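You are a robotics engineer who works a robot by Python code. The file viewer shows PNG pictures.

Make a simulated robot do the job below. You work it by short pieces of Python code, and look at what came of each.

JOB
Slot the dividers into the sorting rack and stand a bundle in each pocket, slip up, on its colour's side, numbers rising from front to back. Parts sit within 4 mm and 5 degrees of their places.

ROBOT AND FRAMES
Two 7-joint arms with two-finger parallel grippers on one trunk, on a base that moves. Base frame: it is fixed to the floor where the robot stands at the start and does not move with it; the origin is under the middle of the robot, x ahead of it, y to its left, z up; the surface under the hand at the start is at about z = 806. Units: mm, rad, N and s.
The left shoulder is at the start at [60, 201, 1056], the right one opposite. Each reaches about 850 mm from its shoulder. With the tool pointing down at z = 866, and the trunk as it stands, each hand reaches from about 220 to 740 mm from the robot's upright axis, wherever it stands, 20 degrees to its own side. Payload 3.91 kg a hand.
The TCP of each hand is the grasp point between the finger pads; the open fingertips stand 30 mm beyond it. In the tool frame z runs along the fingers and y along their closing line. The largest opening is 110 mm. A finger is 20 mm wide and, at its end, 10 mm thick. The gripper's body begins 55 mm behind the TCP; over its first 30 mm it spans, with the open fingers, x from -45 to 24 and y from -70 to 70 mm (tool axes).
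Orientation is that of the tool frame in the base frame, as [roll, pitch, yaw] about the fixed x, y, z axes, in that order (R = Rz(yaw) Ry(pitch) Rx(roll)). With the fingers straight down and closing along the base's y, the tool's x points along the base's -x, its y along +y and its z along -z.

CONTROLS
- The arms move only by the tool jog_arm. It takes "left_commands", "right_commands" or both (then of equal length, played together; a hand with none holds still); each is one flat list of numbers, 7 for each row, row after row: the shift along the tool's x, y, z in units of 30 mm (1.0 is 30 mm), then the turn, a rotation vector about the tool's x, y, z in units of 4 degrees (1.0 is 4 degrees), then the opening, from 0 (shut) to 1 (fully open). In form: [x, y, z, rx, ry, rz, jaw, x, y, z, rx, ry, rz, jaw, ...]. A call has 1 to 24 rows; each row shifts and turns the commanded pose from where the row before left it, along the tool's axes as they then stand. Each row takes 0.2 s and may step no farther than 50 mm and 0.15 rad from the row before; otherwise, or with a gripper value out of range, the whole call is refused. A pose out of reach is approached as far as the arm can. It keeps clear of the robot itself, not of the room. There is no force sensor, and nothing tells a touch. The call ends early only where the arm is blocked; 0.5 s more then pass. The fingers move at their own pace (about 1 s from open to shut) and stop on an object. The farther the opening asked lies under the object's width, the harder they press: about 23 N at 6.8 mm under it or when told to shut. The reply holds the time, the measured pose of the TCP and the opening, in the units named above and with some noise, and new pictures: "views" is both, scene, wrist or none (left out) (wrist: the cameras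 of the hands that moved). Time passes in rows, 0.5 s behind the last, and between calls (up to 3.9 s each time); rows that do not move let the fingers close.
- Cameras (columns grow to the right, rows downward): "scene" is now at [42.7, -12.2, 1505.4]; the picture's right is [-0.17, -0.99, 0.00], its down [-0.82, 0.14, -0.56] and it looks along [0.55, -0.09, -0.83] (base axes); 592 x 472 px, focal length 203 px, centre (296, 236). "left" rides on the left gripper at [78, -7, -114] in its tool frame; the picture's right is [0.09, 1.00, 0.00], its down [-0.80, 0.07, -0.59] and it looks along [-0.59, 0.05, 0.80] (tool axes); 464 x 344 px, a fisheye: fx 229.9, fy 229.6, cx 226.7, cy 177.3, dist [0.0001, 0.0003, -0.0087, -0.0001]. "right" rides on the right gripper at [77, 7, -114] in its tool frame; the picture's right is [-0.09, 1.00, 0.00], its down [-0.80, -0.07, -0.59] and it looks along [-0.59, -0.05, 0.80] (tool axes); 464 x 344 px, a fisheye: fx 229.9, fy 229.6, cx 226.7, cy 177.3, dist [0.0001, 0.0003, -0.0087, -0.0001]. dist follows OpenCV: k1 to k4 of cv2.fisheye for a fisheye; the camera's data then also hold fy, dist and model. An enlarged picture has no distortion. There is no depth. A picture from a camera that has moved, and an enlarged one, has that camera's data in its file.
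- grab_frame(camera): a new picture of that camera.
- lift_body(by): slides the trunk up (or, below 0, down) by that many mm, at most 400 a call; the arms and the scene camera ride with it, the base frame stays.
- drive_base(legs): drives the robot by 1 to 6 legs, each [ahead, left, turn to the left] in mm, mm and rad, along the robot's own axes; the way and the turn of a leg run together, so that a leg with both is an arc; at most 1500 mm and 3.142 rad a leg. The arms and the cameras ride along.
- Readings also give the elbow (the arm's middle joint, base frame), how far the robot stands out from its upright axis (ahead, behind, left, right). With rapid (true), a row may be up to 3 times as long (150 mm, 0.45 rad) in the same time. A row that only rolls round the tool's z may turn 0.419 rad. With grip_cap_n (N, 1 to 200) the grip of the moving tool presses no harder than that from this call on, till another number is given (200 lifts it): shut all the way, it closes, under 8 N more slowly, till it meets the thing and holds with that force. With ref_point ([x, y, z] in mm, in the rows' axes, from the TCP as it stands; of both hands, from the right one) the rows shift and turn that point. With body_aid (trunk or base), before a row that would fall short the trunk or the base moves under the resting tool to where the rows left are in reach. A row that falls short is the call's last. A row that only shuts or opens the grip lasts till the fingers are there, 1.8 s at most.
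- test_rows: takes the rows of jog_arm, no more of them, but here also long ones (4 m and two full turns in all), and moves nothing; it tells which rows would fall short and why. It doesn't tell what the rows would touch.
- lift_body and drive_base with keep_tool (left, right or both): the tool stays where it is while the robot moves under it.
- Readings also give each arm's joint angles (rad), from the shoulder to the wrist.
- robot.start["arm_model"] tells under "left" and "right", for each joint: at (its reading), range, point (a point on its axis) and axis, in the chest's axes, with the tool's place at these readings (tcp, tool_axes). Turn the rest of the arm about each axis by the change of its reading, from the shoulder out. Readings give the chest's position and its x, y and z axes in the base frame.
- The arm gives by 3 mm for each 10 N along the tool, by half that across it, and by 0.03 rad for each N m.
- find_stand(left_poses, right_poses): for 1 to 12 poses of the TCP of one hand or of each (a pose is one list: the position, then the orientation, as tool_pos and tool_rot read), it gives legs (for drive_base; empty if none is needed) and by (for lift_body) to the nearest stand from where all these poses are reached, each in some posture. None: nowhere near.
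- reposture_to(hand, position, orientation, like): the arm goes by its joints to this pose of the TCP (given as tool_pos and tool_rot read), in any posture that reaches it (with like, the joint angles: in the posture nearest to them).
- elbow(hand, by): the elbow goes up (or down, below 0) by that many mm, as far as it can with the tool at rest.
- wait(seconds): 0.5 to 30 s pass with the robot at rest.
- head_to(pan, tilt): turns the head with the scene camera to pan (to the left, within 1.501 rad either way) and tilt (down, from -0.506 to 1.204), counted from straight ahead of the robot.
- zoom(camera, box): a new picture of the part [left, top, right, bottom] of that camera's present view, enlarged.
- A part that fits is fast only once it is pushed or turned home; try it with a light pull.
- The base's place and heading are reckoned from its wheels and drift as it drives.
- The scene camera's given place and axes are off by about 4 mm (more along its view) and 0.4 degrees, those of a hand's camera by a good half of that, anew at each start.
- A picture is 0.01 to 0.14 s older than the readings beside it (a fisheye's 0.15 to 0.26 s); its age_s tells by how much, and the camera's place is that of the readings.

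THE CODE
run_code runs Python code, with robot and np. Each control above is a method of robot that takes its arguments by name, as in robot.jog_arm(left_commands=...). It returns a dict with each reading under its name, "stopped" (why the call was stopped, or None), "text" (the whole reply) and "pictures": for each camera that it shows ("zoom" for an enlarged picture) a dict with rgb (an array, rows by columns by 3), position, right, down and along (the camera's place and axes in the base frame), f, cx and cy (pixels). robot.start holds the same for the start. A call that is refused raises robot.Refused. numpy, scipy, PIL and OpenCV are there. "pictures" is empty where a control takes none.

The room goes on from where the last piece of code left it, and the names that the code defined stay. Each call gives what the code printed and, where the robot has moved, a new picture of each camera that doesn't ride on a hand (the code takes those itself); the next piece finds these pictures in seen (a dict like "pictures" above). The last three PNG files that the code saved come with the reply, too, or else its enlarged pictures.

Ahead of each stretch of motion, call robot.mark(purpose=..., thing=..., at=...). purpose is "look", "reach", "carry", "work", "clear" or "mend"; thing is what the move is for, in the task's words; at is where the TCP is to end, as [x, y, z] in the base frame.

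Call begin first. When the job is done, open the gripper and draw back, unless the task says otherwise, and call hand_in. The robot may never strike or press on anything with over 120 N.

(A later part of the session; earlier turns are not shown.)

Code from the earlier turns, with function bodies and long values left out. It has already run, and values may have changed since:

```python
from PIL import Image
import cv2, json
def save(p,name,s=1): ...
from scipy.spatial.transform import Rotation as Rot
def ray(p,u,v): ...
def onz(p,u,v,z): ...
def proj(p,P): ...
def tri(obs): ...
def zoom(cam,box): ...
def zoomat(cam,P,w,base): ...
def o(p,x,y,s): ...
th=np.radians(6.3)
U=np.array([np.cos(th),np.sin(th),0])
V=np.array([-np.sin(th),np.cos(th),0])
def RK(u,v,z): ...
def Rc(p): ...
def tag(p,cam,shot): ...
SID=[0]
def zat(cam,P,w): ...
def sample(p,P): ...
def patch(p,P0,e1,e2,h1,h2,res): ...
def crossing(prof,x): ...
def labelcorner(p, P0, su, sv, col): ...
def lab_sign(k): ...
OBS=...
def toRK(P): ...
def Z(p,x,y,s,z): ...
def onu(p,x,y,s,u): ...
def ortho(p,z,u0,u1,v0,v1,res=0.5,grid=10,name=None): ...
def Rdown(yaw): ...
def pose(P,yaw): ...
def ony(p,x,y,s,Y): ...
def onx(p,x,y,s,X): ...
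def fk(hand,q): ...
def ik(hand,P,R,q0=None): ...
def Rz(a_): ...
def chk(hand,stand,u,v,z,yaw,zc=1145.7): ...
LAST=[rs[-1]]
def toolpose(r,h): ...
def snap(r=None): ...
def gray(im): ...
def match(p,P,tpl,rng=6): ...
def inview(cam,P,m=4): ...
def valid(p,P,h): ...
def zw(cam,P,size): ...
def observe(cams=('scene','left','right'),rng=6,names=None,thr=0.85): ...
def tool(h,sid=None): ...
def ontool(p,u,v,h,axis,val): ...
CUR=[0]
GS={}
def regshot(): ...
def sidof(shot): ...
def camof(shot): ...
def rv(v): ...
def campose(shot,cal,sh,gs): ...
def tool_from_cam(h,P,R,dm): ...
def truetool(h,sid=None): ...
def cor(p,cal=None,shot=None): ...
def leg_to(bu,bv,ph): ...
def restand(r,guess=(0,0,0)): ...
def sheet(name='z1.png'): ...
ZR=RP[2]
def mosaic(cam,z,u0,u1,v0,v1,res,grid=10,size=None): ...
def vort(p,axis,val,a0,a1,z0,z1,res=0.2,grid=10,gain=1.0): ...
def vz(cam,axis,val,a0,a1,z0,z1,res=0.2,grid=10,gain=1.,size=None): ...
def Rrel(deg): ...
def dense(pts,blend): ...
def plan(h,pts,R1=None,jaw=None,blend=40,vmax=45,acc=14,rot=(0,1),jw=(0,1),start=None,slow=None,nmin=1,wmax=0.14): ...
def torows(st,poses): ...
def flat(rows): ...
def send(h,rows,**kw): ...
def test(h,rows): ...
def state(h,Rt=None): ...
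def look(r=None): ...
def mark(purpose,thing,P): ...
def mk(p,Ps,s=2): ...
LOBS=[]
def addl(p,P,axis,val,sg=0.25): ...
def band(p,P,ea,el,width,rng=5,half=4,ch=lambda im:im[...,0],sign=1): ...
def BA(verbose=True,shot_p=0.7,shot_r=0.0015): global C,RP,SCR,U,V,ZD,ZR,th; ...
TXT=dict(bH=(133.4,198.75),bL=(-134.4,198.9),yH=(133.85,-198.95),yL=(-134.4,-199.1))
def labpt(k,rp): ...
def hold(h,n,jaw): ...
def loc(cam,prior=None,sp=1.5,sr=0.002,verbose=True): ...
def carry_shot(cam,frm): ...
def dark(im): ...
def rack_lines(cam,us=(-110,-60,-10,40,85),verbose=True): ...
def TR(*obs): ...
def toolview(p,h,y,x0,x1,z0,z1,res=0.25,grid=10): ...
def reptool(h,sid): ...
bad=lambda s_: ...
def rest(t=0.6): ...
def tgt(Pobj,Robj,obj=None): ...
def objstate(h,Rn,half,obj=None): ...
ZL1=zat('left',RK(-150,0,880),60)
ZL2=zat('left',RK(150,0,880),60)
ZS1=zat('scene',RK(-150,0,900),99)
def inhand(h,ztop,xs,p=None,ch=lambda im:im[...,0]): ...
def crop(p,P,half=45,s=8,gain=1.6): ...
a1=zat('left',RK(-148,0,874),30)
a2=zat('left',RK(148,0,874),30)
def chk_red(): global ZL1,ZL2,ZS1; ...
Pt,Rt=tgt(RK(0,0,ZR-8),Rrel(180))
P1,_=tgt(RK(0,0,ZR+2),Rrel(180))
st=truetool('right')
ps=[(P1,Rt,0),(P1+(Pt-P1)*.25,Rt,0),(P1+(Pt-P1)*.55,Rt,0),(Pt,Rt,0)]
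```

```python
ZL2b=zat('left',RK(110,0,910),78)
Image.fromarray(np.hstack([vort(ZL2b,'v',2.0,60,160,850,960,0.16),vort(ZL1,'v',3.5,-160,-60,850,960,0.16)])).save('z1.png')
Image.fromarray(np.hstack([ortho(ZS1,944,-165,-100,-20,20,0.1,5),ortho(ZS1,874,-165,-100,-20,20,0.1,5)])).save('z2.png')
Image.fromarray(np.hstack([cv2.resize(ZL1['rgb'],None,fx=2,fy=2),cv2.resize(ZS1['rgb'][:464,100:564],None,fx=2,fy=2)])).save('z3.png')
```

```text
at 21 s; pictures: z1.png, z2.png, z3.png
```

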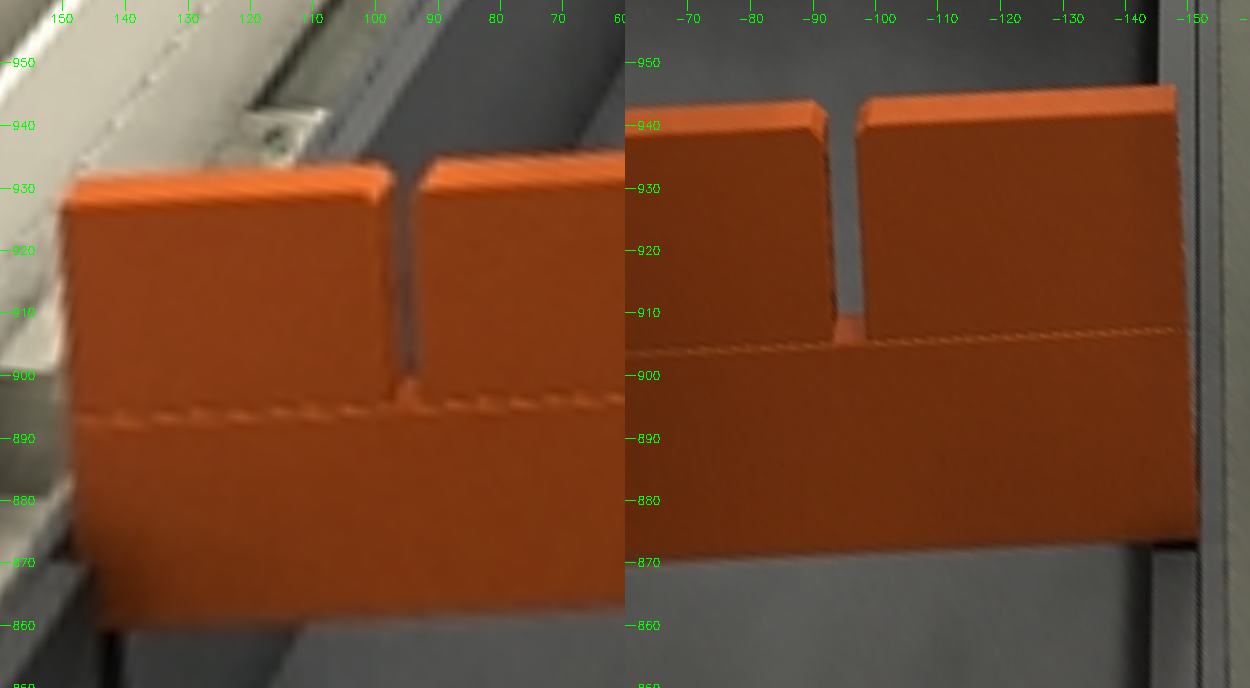

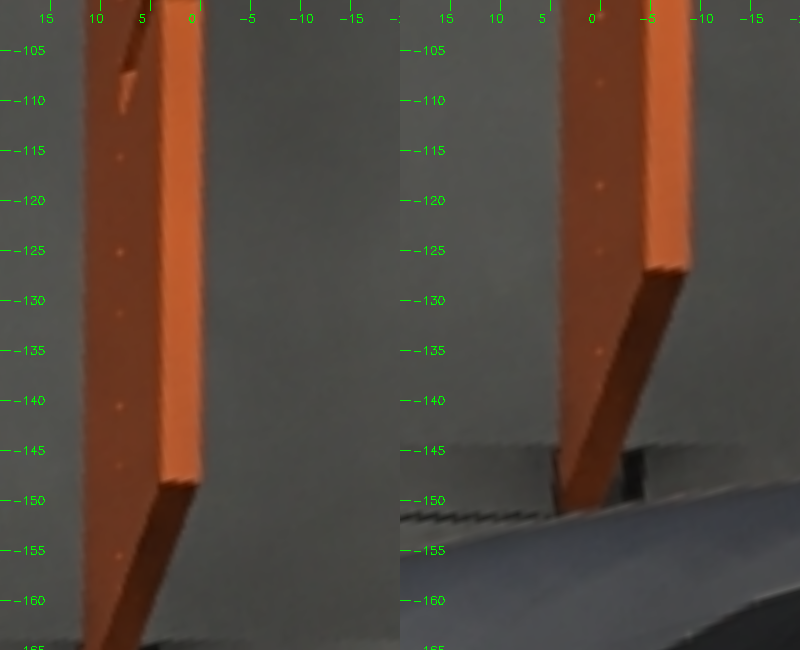

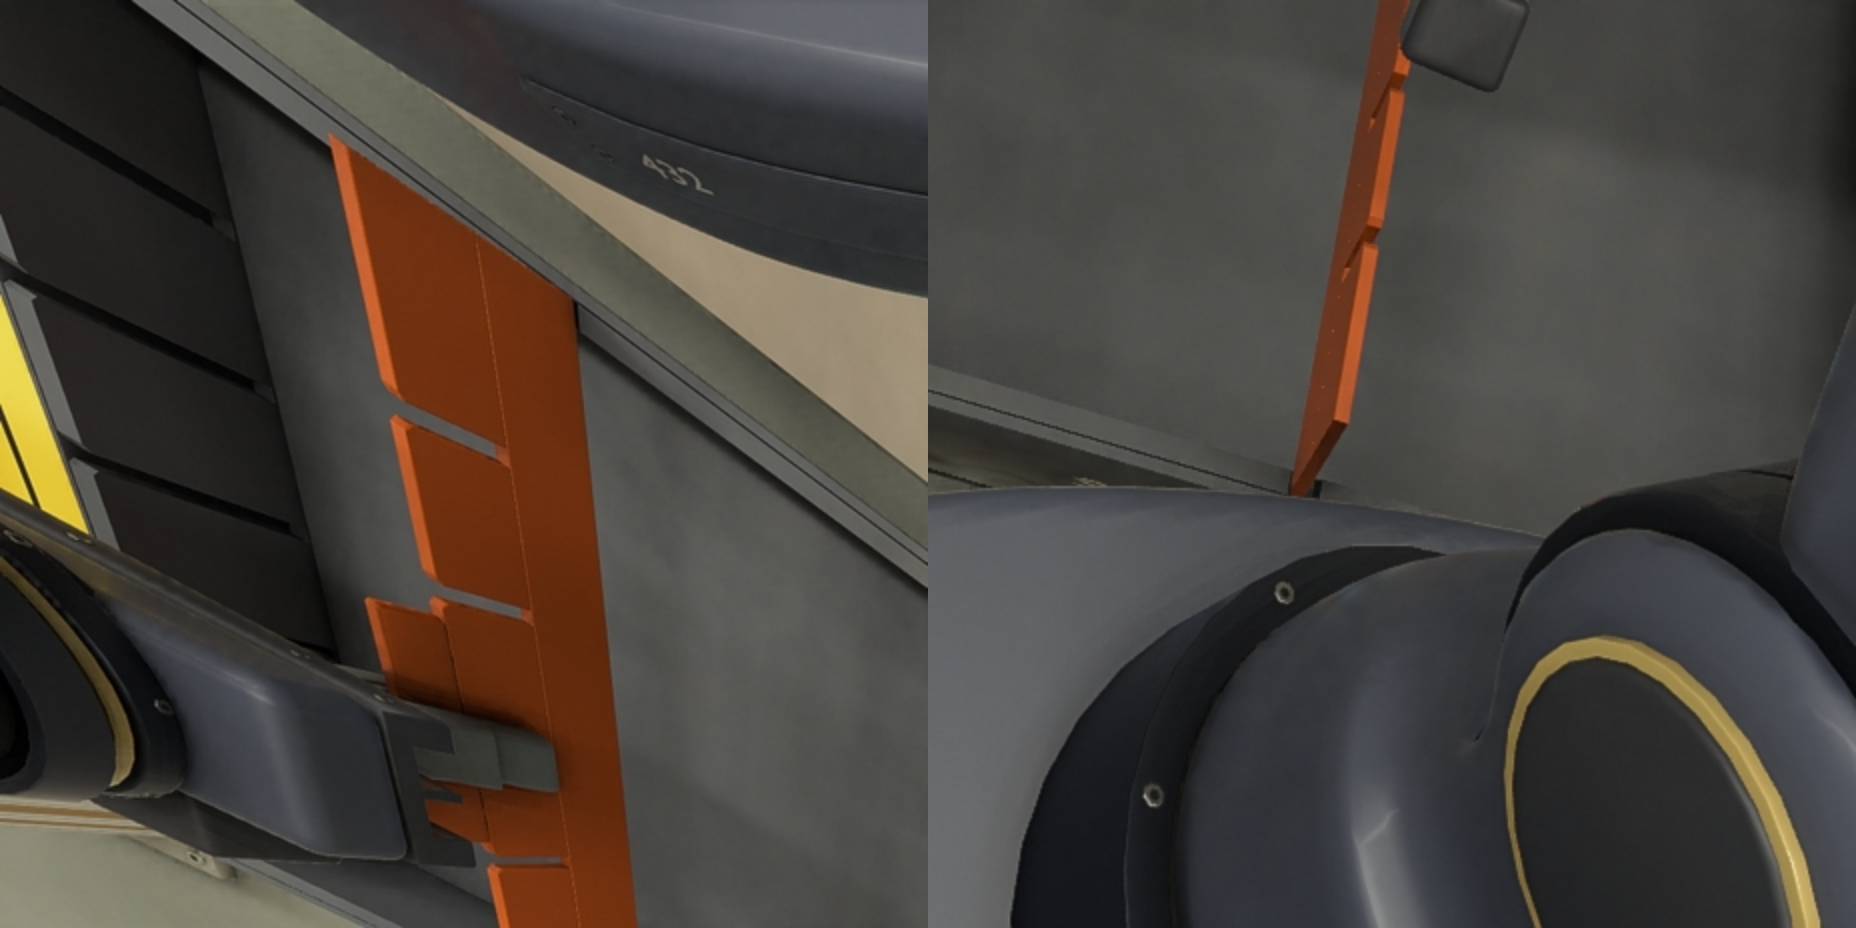

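```python
T,R=truetool('right')
Rw=rv(np.radians(-0.35)*np.array([0,0,1.]))@rv(V*np.radians(2.8))@Rrel(180); Pw=RK(-2.1,0.9,866.5)
OBJ=[R.T@(Pw-T),R.T@Rw]; objstate('right',Rrel(180),149.5); print(OBJ[0],np.degrees(Rot.from_matrix(OBJ[1]).as_rotvec()))
def Rp(deg): return rv(V*np.radians(deg))@Rrel(180)
seq=[(RK(0.3,0,867.5),Rp(2.8)),(RK(0.6,-0.1,867.5),Rp(2.4)),(RK(0.3,-0.1,866),Rp(1.5)),(RK(0,-0.1,864),Rp(0.7)),(RK(0,-0.1,861),Rp(0))]
ps=[(*tgt(P,R_),0) for P,R_ in seq]; Rt=ps[-1][1]
mark('mend','red long divider',RK(0,0,883))
r=send('right',torows((T,R),ps)); rest(0.6); chk_red()
ZL2b=zat('left',RK(110,0,910),78)
Image.fromarray(np.hstack([vort(ZL2b,'v',2.0,60,160,840,960,0.2),vort(ZL1,'v',2.0,-160,-60,840,960,0.2)])).save('z2.png')
```

```text
obj bottom [ -2.1   0.9 866.5] ends [-151.42    1.81  873.8 ] [147.22  -0.01 859.2 ] rot err [ 0.01  2.8  -0.35]
[ 4.29  0.5  77.27] [0.08 3.95 2.13]
right: n54(0.9,-1.6) n23(0.9,0.4) n83(0.9,-1.7)
right lines ['-110/1:-0.6', '-60/1:-0.7', '-10/1:-0.8', '40/1:-0.8', '85/1:-0.9', '-110/-1:0.0', '-60/-1:-0.0', '-10/-1:0.0', '40/-1:0.0', '85/-1:-0.0']
loc right11 3 10 shot [ 0.18 -1.14 -1.33 -0.04  0.03 -0.01] rms 0.12 max 0.3
right t=23.1 true [  0.85  -0.32 938.66] rot err(u,v,z deg) [ 0.06 -0.3   0.31] read [  0.65   0.41 938.6 ] open 4.5 q [-0.148, 0.463, -0.318, 2.381, -0.867, 0.295, 1.101] chest z 1145.9
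  obj bottom [  2.29   0.32 861.29] ends [-147.21   -0.5   860.49] [151.78   1.14 862.09] rot err [ 0.06 -0.3   0.31]
in hand [2.67 0.21]
at 23 s; pictures: scene, z1.png, z2.png
```

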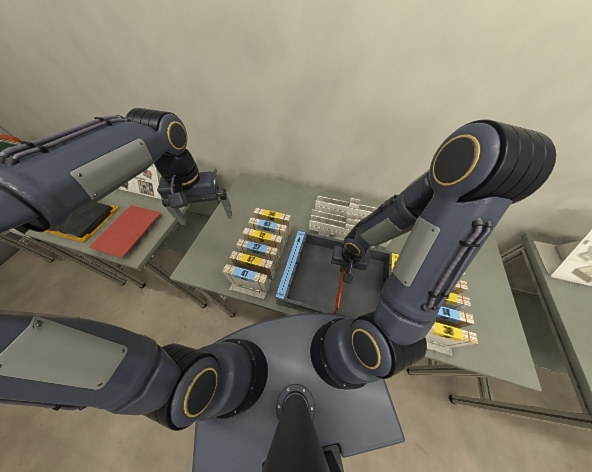

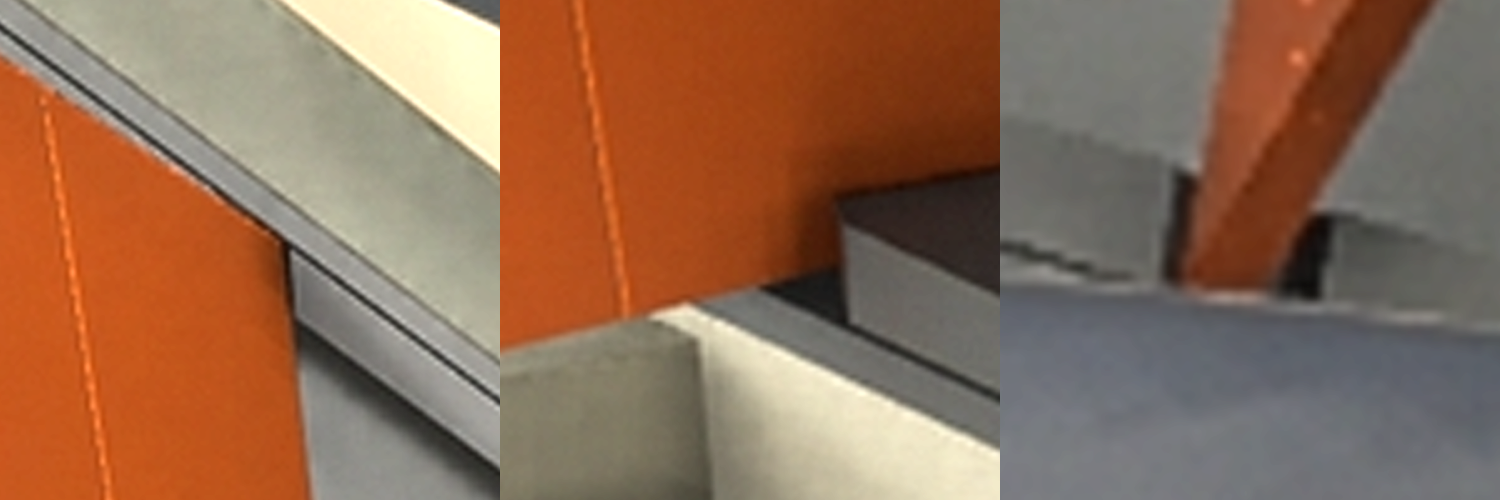

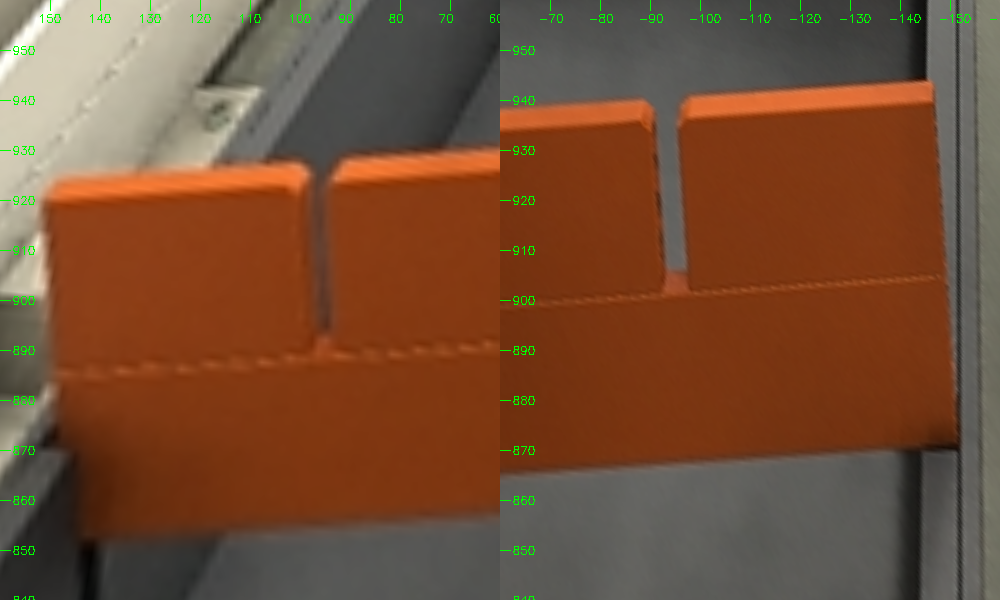

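```python
T,R=truetool('right'); gp=np.array([0,0,20.]); G0=T+R@gp; print(toRK(G0))
ps=[]
for du,dv,dp in [(1.0,-0.45,0),(1.0,-0.55,-0.7),(0.8,-0.7,-1.5),(0.3,-0.85,-2.3),(-0.3,-0.95,-3.1),(-0.9,-0.95,-3.9)]:
    R_=rv(V*np.radians(dp))@R; ps.append((G0+U*du+V*dv-R_@gp,R_,0))
Rt=ps[-1][1]
r=send('right',torows((T,R),ps)); rest(0.6); chk_red()
ZL2b=zat('left',RK(110,0,910),78)
Image.fromarray(np.hstack([vort(ZL2b,'v',2.0,60,160,840,960,0.2),vort(ZL1,'v',2.0,-160,-60,840,960,0.2),ortho(ZS1,874,-165,-105,-20,20,0.1,5)])).save('z2.png')
```

```text
[  2.33  -0.23 918.72]
right: n54(1.0,-0.3) n23(-2.8,1.2) n83(0.8,-0.3)
right lines ['-60/1:-0.5', '-10/1:-0.6', '40/1:-0.8', '85/1:-0.9', '-110/-1:-0.1', '-60/-1:-0.2', '-10/-1:-0.2', '40/-1:-0.2', '85/-1:-0.3']
loc right12 3 9 shot [ 0.74  0.09 -0.05 -0.04  0.02 -0.11] rms 0.31 max 0.7
right t=25.2 true [ -0.93  -0.61 937.81] rot err(u,v,z deg) [ 0.1  -0.23 -0.09] read [  0.2   -0.84 936.4 ] open 4.6 q [-0.36, 0.503, -0.538, 2.431, -1.042, 0.162, 1.312] chest z 1145.9
  obj bottom [  6.08   0.15 860.74] ends [-142.97   -0.43  849.17] [155.13   0.72 872.31] rot err [ 0.14 -4.44  0.23]
in hand [2.57 0.22]
at 25 s; pictures: scene, z1.png, z2.png
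```

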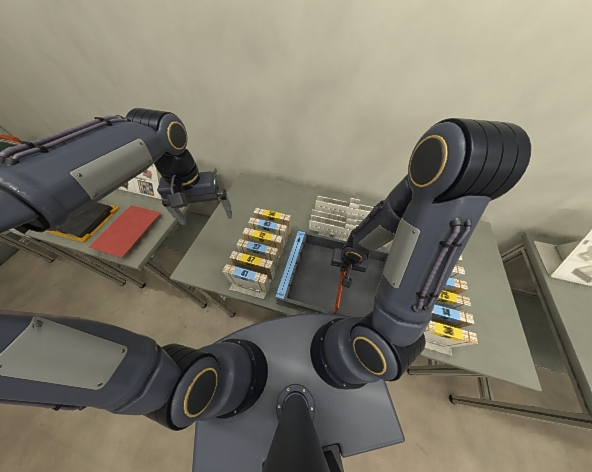

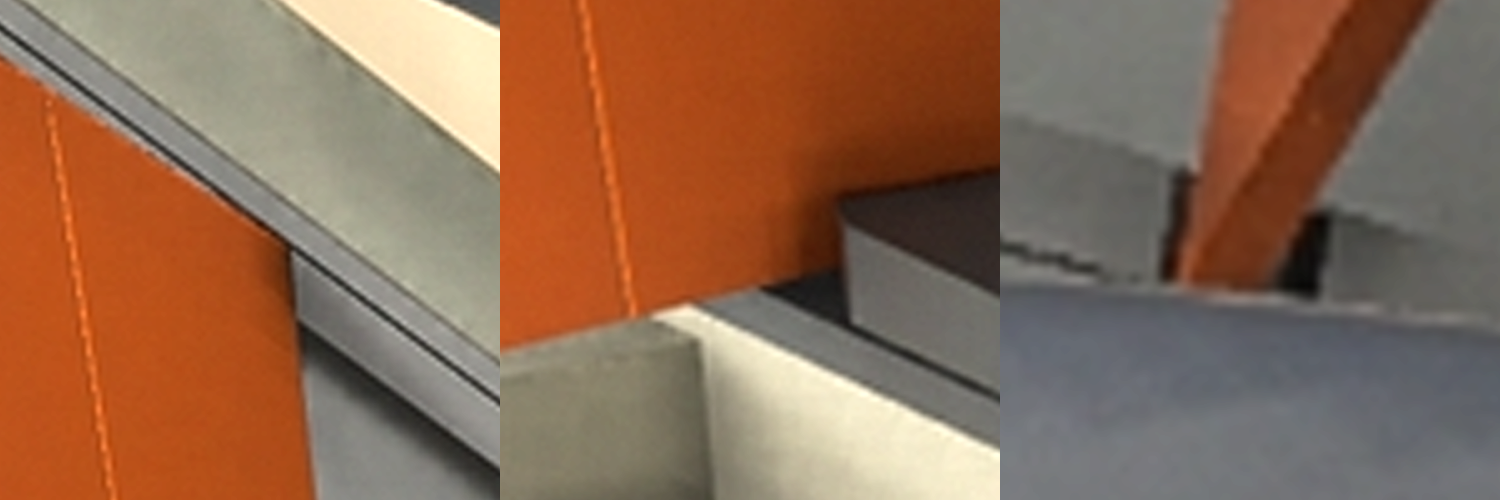

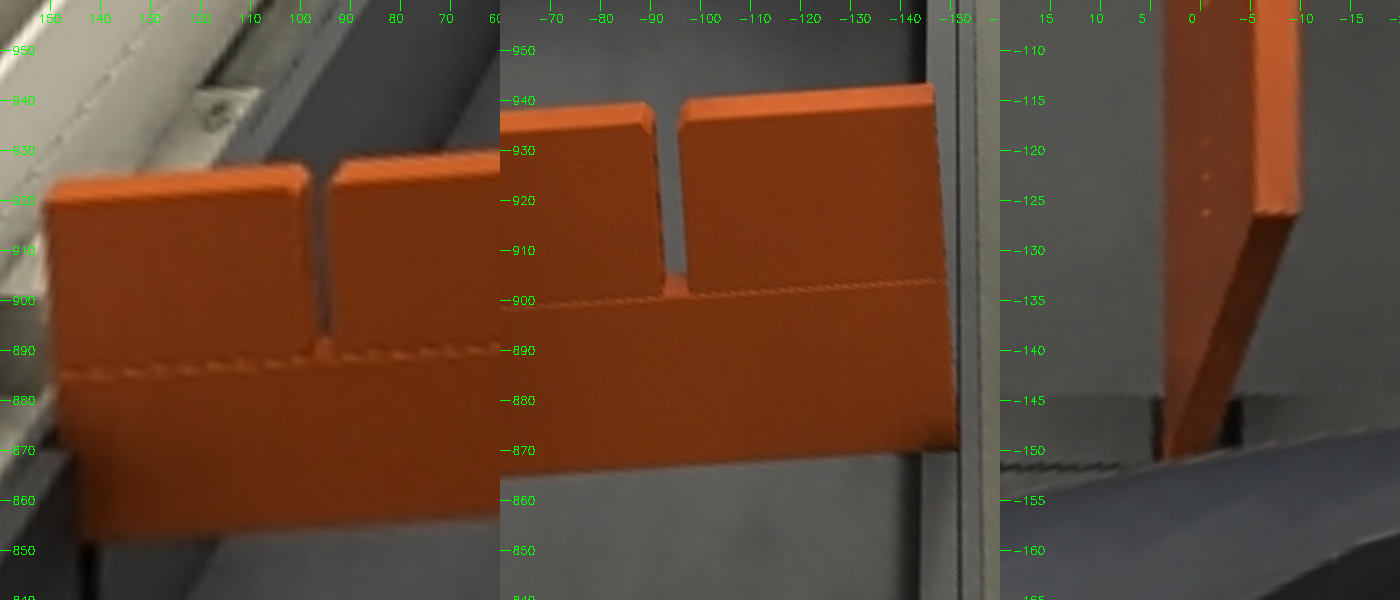

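```python
T,R=truetool('right')
ps=[(T+U*(0.6+0.3*k)-V*(0.4+0.33*k)-np.array([0,0,0.9*k]),R,0) for k in range(0,8)]
Rt=R
r=send('right',torows((T,R),ps)); rest(0.6); chk_red()
ZL2b=zat('left',RK(110,0,910),78)
Image.fromarray(np.hstack([vort(ZL2b,'v',2.0,60,160,830,950,0.2),vort(ZL1,'v',2.0,-160,-60,830,950,0.2),ortho(ZS1,874,-165,-105,-20,20,0.1,5)])).save('z2.png')
```

```text
right: n54(1.4,2.0) n23(1.4,-2.3) n83(0.9,1.7)
right lines ['-60/1:0.0', '-10/1:0.1', '40/1:0.1', '85/1:0.1', '-60/-1:-1.7', '-10/-1:-1.6', '40/-1:-1.6', '85/-1:-1.5']
loc right13 3 8 shot [ 0.99 -0.28  0.72 -0.01 -0.05  0.02] rms 0.26 max 0.5
right t=27.7 true [  0.57  -1.24 931.91] rot err(u,v,z deg) [0.35 0.12 0.11] read [  1.16  -1.26 930.7 ] open 4.5 q [-0.36, 0.532, -0.562, 2.428, -1.059, 0.12, 1.323] chest z 1145.9
  obj bottom [  7.43  -0.01 854.84] ends [-141.64   -0.8   843.56] [156.5    0.79 866.11] rot err [ 0.49 -4.32  0.32]
in hand [2.52 0.17]
at 28 s; pictures: scene, z1.png, z2.png
```

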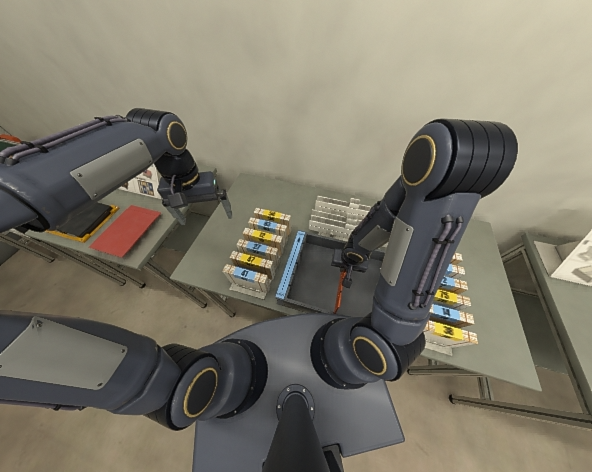

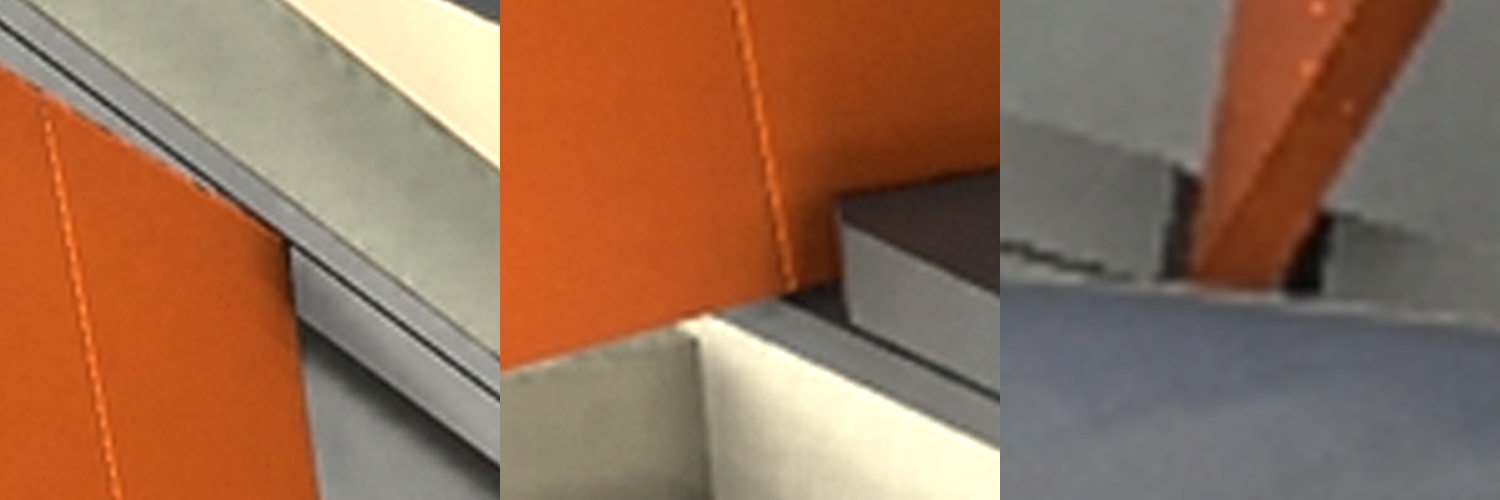

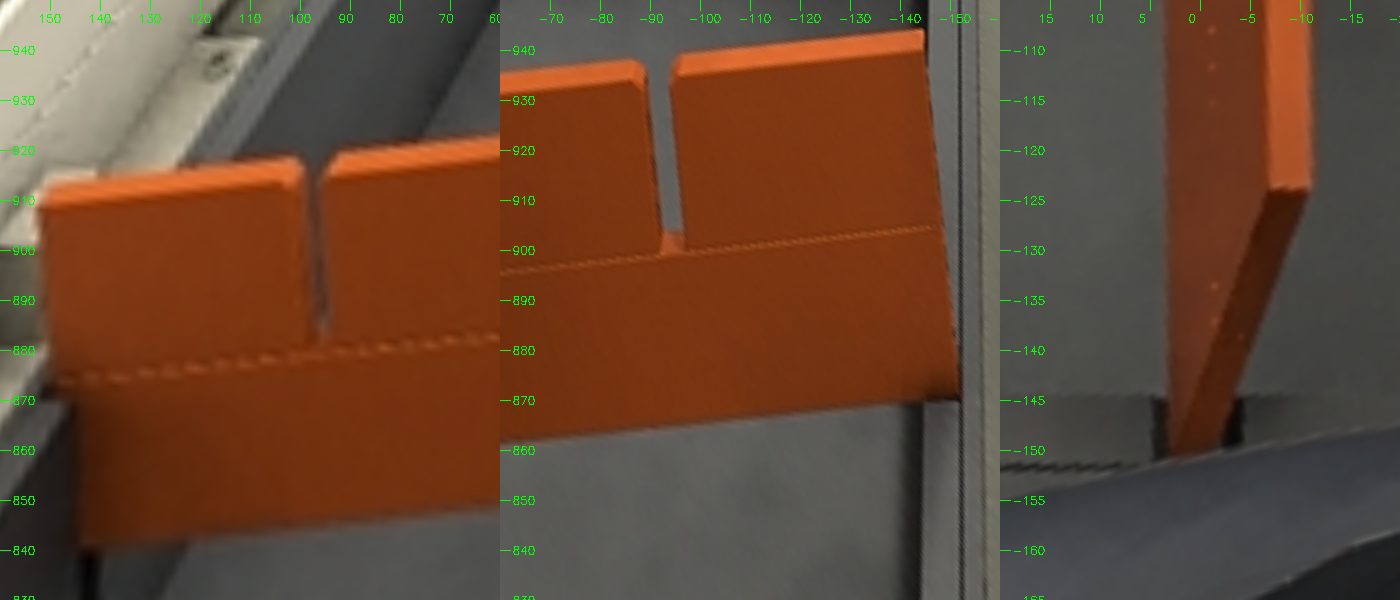

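```python
T,R=truetool('right'); G0=T+R@gp; print(toRK(G0)); R1=Rrel(180)
w=Rot.from_matrix(R.T@R1).as_rotvec(); ps=[]
for f in (0.08,0.22,0.4,0.6,0.78,0.92,1.0):
    R_=R@rv(w*f); ps.append((G0-U*4.0*f+V*2.5*min(1,1.5*f)+np.array([0,0,15*f])-R_@gp,R_,0))
Rt=R1; print('target grip',toRK(ps[-1][0]+R1@gp))
r=send('right',torows((T,R),ps)); rest(0.6)
def chk_red2(z0=830,z1=950):
    global ZL1,ZS1,ZL2b
    observe(cams=('right',),names=list(TXT)+['n54','n23','n83']); rack_lines('right'); loc('right',carry_shot('right',SID[0]-1),sp=0.7,sr=0.001); state('right',Rt)
    T,R=truetool('right'); print('grip',toRK(T+R@gp),'encoder',toRK(reptool('right',SID[0])[0]))
    carry_shot('left',SID[0]-1); carry_shot('scene',SID[0]-1)
    pg3=tag(zoom('right',[130,0,330,200]),'right',SID[0]); a_=inhand('right',lambda x:9.5-0.0236*x,(56,66,76,86),p=pg3); print('in hand',np.polyfit(a_[:,0],a_[:,1],1)*[57.3,1])
    zm=(z0+z1)/2; ZL1=zat('left',RK(-150,0,zm),70); ZS1=zat('scene',RK(-150,0,900),99); ZL2b=zat('left',RK(110,0,zm),78)
    Image.fromarray(np.hstack([vort(ZL2b,'v',2.0,60,160,z0,z1,0.2),vort(ZL1,'v',2.0,-160,-60,z0,z1,0.2),ortho(ZS1,874,-165,-105,-20,20,0.1,5)])).save('z2.png')
chk_red2()
```

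```text
[  3.45  -1.01 912.12]
target grip [ -0.55   1.49 927.12]
right: yL(-0.7,-0.8) n54(2.4,4.3) n23(2.3,-3.2)
right lines ['-110/1:1.3', '-60/1:1.5', '-10/1:1.5', '40/1:1.5', '85/1:1.6', '-110/-1:-0.9', '-60/-1:-1.0', '-10/-1:-1.0', '40/-1:-1.1', '85/-1:-1.2']
loc right14 3 10 shot [ 0.08 -0.15  1.27  0.06 -0.05  0.  ] rms 0.27 max 0.7
right t=30.0 true [ -1.61  -0.   945.67] rot err(u,v,z deg) [-0.56 -0.81  0.3 ] read [ -1.54  -0.23 946.  ] open 3.9 q [-0.04, 0.431, -0.187, 2.346, -0.754, 0.417, 1.021] chest z 1145.5
grip [ -1.33  -0.2  925.67] encoder [ -1.72  -0.75 947.39]
in hand [0.3  0.06]
at 30 s; pictures: scene, z2.png
```

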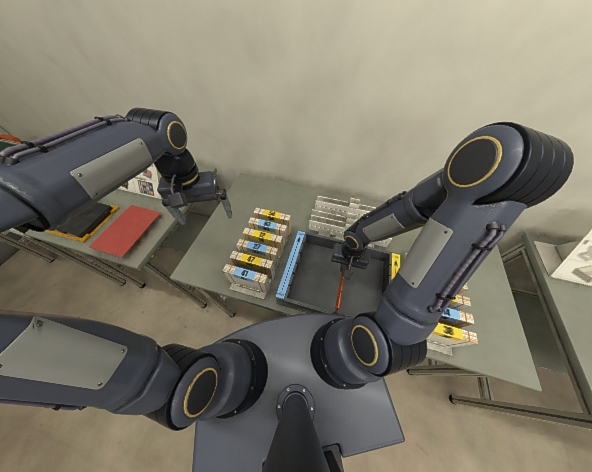

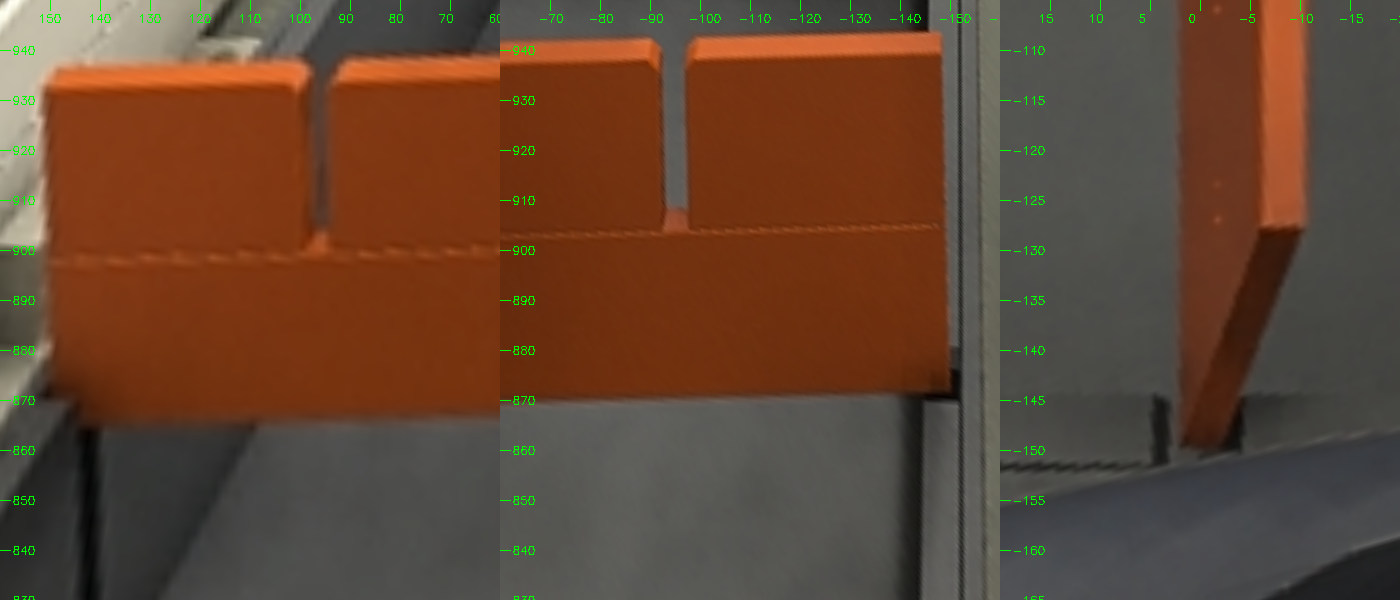

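```python
T,R=truetool('right'); G0=T+R@gp; R1=rv(V*np.radians(-1.3))@rv(U*np.radians(0.3))@R
w=Rot.from_matrix(R.T@R1).as_rotvec(); ps=[]
for f,dz in ((0.4,1),(0.8,3),(1,6),(1,10),(1,13),(1,15)):
    R_=R@rv(w*f); ps.append((G0-U*0.7*f+V*0.2*f-np.array([0,0,dz])-R_@gp,R_,0))
Rt=R1; print('target grip',toRK(ps[-1][0]+R1@gp))
mark('carry','red long divider',RK(0,0,883))
r=send('right',torows((T,R),ps)); rest(0.6); chk_red2(820,940)
```

```text
target grip [ -2.03   0.   910.67]
right: n54(5.1,5.4) n23(2.7,-1.1)
right lines ['-110/1:2.1', '-60/1:2.2', '-10/1:2.3', '40/1:2.3', '85/1:2.3', '-110/-1:0.1', '-60/-1:0.0', '-10/-1:-0.1', '40/-1:-0.2', '85/-1:-0.2']
loc right15 2 10 shot [-0.63 -1.2   0.23  0.06 -0.07 -0.05] rms 0.32 max 0.7
right t=32.1 true [ -0.09  -0.56 934.42] rot err(u,v,z deg) [0.24 0.71 0.07] read [  0.1    0.07 935.4 ] open 3.9 q [-0.056, 0.473, -0.227, 2.353, -0.805, 0.351, 1.063] chest z 1145.5
grip [  0.41  -0.57 914.42] encoder [  1.33  -0.7  935.97]
in hand [0.25 0.02]
at 32 s; pictures: scene, z2.png
```

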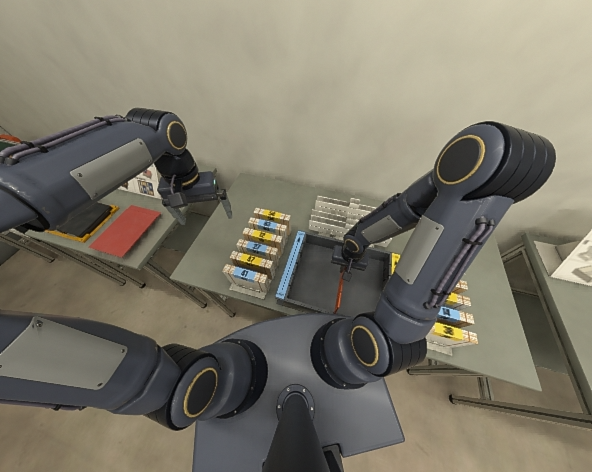

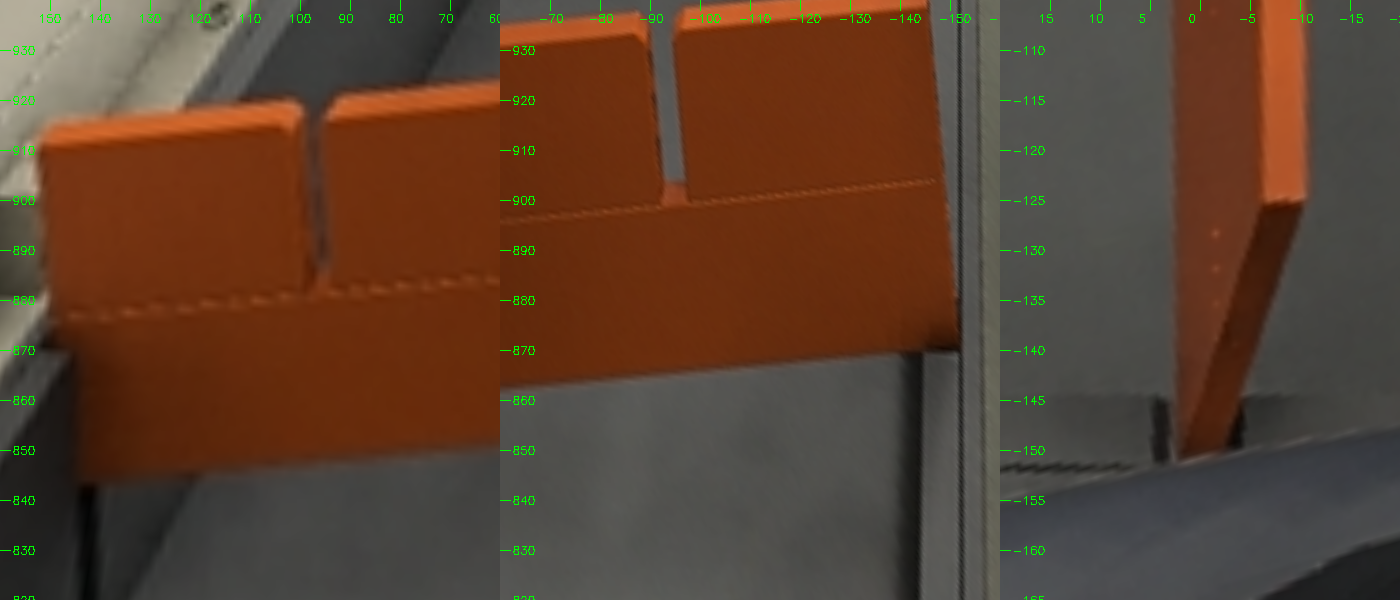

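```python
x,y,hd=LAST[0]['robot x, y, heading']; B=toRK(np.array([x,y,0])); ph=hd-th; print(B,np.degrees(ph))
n=np.array([np.cos(ph),np.sin(ph)])
for k,p in dict(s7=(-153,5.9),s8=(-149.6,.1),s9=(-149.3,0),s10=(-150,-.2),s11=(-149,-1.2),s12=(-149,-1.7),s13=(-148,-2.6),s14=(-148.8,-2.65),s15=(-148.3,-2.7)).items(): print(k,round((np.array(p)-B[:2])@n,1),end='; ')
print()
ch=toRK(np.array(LAST[0]['chest position'])); print('chest',ch)
for s_,du in ((0,0),(25,0),(35,4),(45,8)):
    st_=(ch[0]+du,ch[1]-s_,ph); print('sidestep',s_,du,'gap %.1f'%(s_*n[1]-du*n[0]))
    for nm,u,z,yaw in [('d6',381,908,-np.pi/2),('d6up',381,990,-np.pi/2),('redin',0,883,np.pi),('s0',0,908,-np.pi/2)]:
        q,e=chk('right',st_,u,0,z,yaw); print('  ',nm,q,round(e,1))
Image.fromarray(np.zeros((8,8,3),np.uint8)).save('z1.png')
```

```text
[-388.99   76.75    0.  ] 26.035655214344505
s7 180.9; s8 181.4; s9 181.7; s10 181.0; s11 181.4; s12 181.2; s13 181.7; s14 181.0; s15 181.4; 
chest [-387.43   76.27 1145.5 ]
sidestep 0 0 gap 0.0
   d6 [ 0.38  1.3   0.23  0.46 -0.57  1.32 -1.32] 0.0
   d6up [ 0.33  1.18  0.23  0.44 -0.56  1.45 -1.32] 0.0
   redin [-0.2   0.73 -0.47  2.3  -0.35  0.12  0.65] 0.0
   s0 [ 0.29  0.58  0.13  2.32 -1.18  0.45 -0.17] 0.0
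sidestep 25 0 gap 11.0
   d6 [ 0.33  1.33  0.22  0.4  -0.56  1.34 -1.3 ] 0.0
   d6up [ 0.29  1.22  0.22  0.39 -0.55  1.48 -1.3 ] 0.0
   redin [-0.27  0.76 -0.45  2.28 -0.33  0.14  0.71] 0.0
   s0 [ 0.23  0.62  0.15  2.29 -1.16  0.48 -0.11] 0.0
sidestep 35 4 gap 11.8
   d6 [ 0.32  1.32  0.22  0.44 -0.57  1.33 -1.27] 0.0
   d6up [ 0.28  1.21  0.22  0.42 -0.56  1.46 -1.27] 0.0
   redin [-0.3   0.78 -0.45  2.27 -0.31  0.14  0.73] 0.0
   s0 [ 0.2   0.63  0.16  2.29 -1.17  0.49 -0.07] 0.0
sidestep 45 8 gap 12.6
   d6 [ 0.31  1.32  0.22  0.46 -0.58  1.31 -1.24] 0.0
   d6up [ 0.27  1.2   0.23  0.45 -0.56  1.45 -1.25] 0.0
   redin [-0.34  0.79 -0.44  2.27 -0.29  0.14  0.75] 0.0
   s0 [ 0.17  0.65  0.17  2.29 -1.17  0.49 -0.02] 0.0
at 32 s; pictures: z1.png
```

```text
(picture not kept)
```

```python
mark('mend','red long divider',RK(0,0,960))
T,R=truetool('right'); Z3=np.array([0,0,1.])
ps=[(T+U*du+V*dv+Z3*dz,R,0) for du,dv,dz in ((0.3,0,3),(0.8,0,9),(1.4,0.2,15),(2.5,0.5,21),(3.3,0.8,26),(3.5,1,28))]
r=send('right',torows((T,R),ps)); rest(0.6); Rt=Rrel(180); chk_red2(850,970)
```

```text
right: yL(-0.2,0.8) n54(-0.5,-0.8) n23(-2.6,2.5) n83(-0.5,-0.8)
right lines ['-110/1:-0.4', '-60/1:-0.4', '-10/1:-0.5', '40/1:-0.6', '85/1:-0.7', '-110/-1:0.8', '-60/-1:0.8', '-10/-1:0.8', '40/-1:0.8', '85/-1:0.8']
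loc right16 4 10 shot [ 0.34  0.59 -0.35 -0.01 -0.04 -0.06] rms 0.20 max 0.5
right t=34.3 true [ -1.    -1.58 958.67] rot err(u,v,z deg) [-0.66 -1.28  0.61] read [  0.07  -2.74 959.3 ] open 3.9 q [-0.044, 0.38, -0.171, 2.347, -0.726, 0.463, 0.99] chest z 1145.5
grip [ -0.55  -1.81 938.68] encoder [ -0.86  -2.65 958.56]
in hand [0.33 0.04]
at 34 s; pictures: scene, z2.png
```

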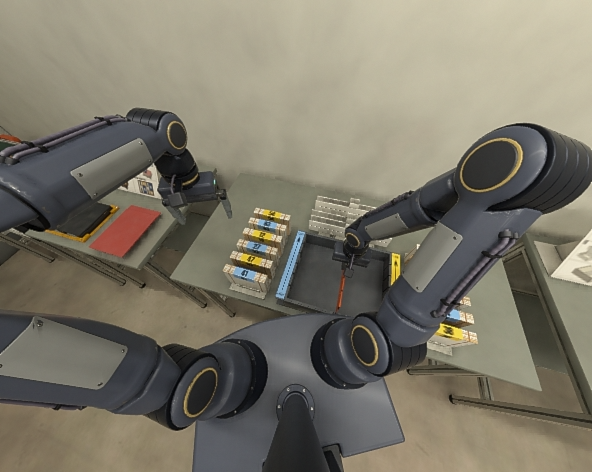

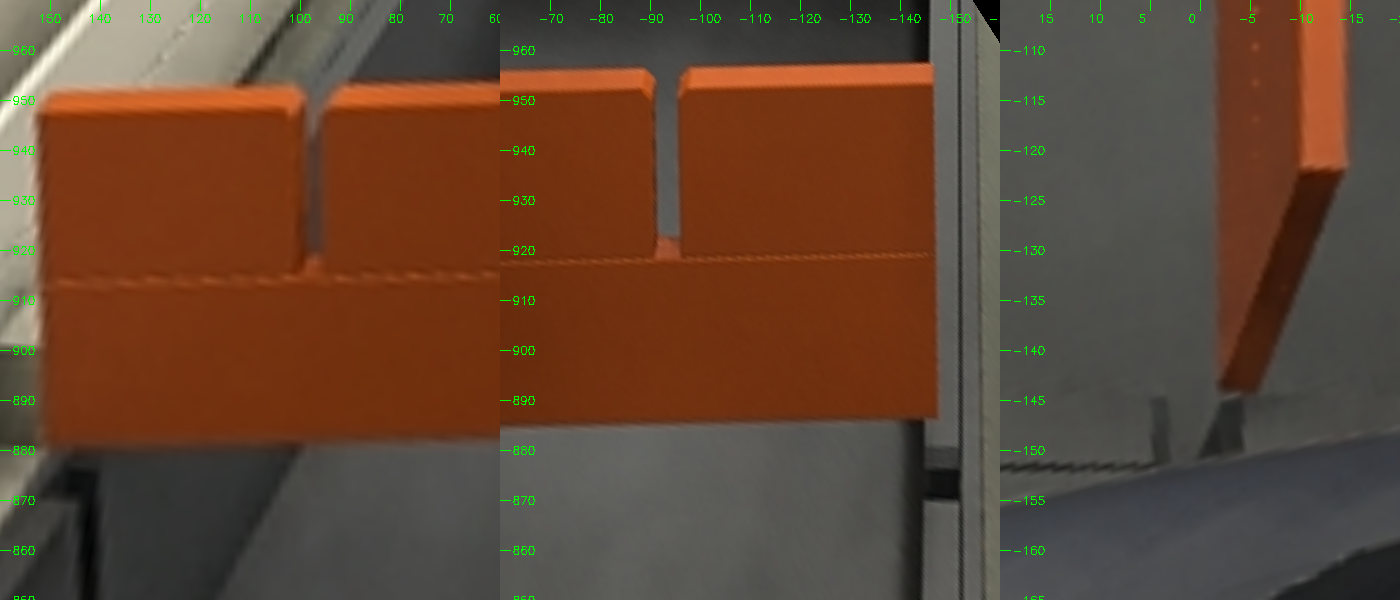

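```python
x,y,hd=LAST[0]['robot x, y, heading']; d=Rz(-hd)@(U*2-V*34)
r=robot.drive_base(legs=[[float(d[0]),float(d[1]),0.]],keep_tool='right'); print(r['stopped'],r['robot x, y, heading'],r['right_tool_pos'],r['right_joint angles'])
def restand2():
    old=CUR[0]; CUR[0]+=1; GS[old]=np.zeros(6); rest(0.6)
restand2(); observe(rng=8); rack_lines('right'); rack_lines('left'); rack_lines('scene')
# drop shots taken under load or while settling from the adjustment
keep=lambda s_: sidof(s_) in (0,1,2,3,7) or sidof(s_)>=SID[0]
OBS[:]=[o_ for o_ in OBS if keep(o_[1]['shot'])]; LOBS[:]=[l for l in LOBS if keep(l[0])]
BA(); state('right',Rrel(180))
x,y,hd=LAST[0]['robot x, y, heading']; B=toRK(np.array([x,y,0])); ph=hd-th; n=np.array([np.cos(ph),np.sin(ph)]); print('base',B,np.degrees(ph),'gap',(np.array([-150,-2])-B[:2])@n-181.3)
def red_views():
    global ZL1,ZL2,ZS1
    T,R=truetool('right')
    pg3=tag(zoom('right',[130,0,330,200]),'right',SID[0]); a_=inhand('right',lambda x:9.5-0.04*x,(56,66,76,86),p=pg3); print('in hand',np.polyfit(a_[:,0],a_[:,1],1)*[57.3,1])
    ZL1=zat('left',RK(-130,0,910),80); ZL2=zat('left',RK(110,0,910),78); ZS1=zat('scene',RK(-150,0,900),99)
    Image.fromarray(np.hstack([toolview(ZL1,'right',2.3,70,170,-10,100,0.17),toolview(ZL2,'right',2.0,-170,-70,-10,100,0.17)])).save('z1.png')
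    Image.fromarray(ortho(ZS1,874,-165,-105,-20,20,0.1,5)).save('z2.png')
red_views()
```

```text
None [64.4, -89.1, 0.574] [451.1, -87.5, 960.6] [-0.138, 0.438, -0.145, 2.309, -0.703, 0.487, 1.086]
scene: n41(-0.3,0.1) n47(-0.5,0.2) n27(-0.5,0.2) n12(-0.5,0.2) n83(-0.4,0.3) n54(-0.4,0.3) bH(-0.4,0.3) bL(-0.4,0.2) yH(-0.3,0.4)
left: n41(-2.2,1.4) n47(-2.4,1.4) n27(-2.5,1.7) n12(-2.5,1.8) n83(-2.7,1.8) n54(-2.8,2.0) bH(-2.7,2.0) bL(-2.1,1.4)
right: n83(0.6,1.0) n54(0.7,1.0) n23(-0.8,2.2) bL(0.2,0.5) yL(0.6,0.7)
right lines ['-110/1:0.5', '-60/1:0.6', '-10/1:0.5', '40/1:0.4', '85/1:0.5', '-110/-1:0.8', '-60/-1:0.8', '-10/-1:0.8', '40/-1:0.9', '85/-1:0.9']
left lines ['-110/1:1.5', '-60/1:1.7', '-10/1:1.8', '40/1:1.9', '85/1:2.0', '-10/-1:2.6']
scene lines ['-110/1:0.2', '-60/1:0.3', '-10/1:0.3', '40/1:0.2', '85/1:0.3', '40/-1:0.3', '85/-1:0.3']
n 187 rms 0.24 line 0.15 (max 0.4) tool 0.48 worst [('d1_tr', 'scene0', [0.6, 1.4]), ('b_far_in', 'scene0', [-1.0, 0.1]), ('d1_tr', 'right0', [0.3, 0.8])]
  scene [-0.12  0.3  -4.76] [0.13 0.26 0.07]  shot [-0.07  0.03 -0.03 -0.01 -0.02 -0.01]
  left [-1.99  1.27  0.39] [-0.1   0.16  0.19] (array([-0.83, -1.63, -0.02]), array([-0.11,  0.18,  0.22])) shot [-0.96  0.33  0.16 -0.05 -0.09 -0.01]
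  right [-1.02 -1.92 -0.4 ] [ 0.19 -0.24 -0.16] (array([ 1.28, -1.44,  0.36]), array([ 0.2 , -0.31, -0.12])) shot [ 0.25 -0.4  -0.33 -0.   -0.04 -0.05]
  RP [452.19 -86.18 873.37   0.12 150.03 183.97 214.02] 6.785 GS {0: (array([-1.6 ,  4.2 ,  0.12]), array([ 0.45,  0.01, -0.  ])), 1: (array([-0.62,  0.53, -0.18]), array([0.07, 0.  , 0.04]))}
right t=36.3 true [ -2.01  -0.79 958.98] rot err(u,v,z deg) [-0.73 -1.12  0.88] read [ -1.4   -1.67 960.7 ] open 3.9 q [-0.138, 0.438, -0.145, 2.311, -0.705, 0.487, 1.086] chest z 1145.8
base [-385.41   43.02    0.  ] 26.10269813619331 gap 10.294557130917042
in hand [-0.05  0.04]
at 36 s; pictures: scene, z1.png, z2.png
```

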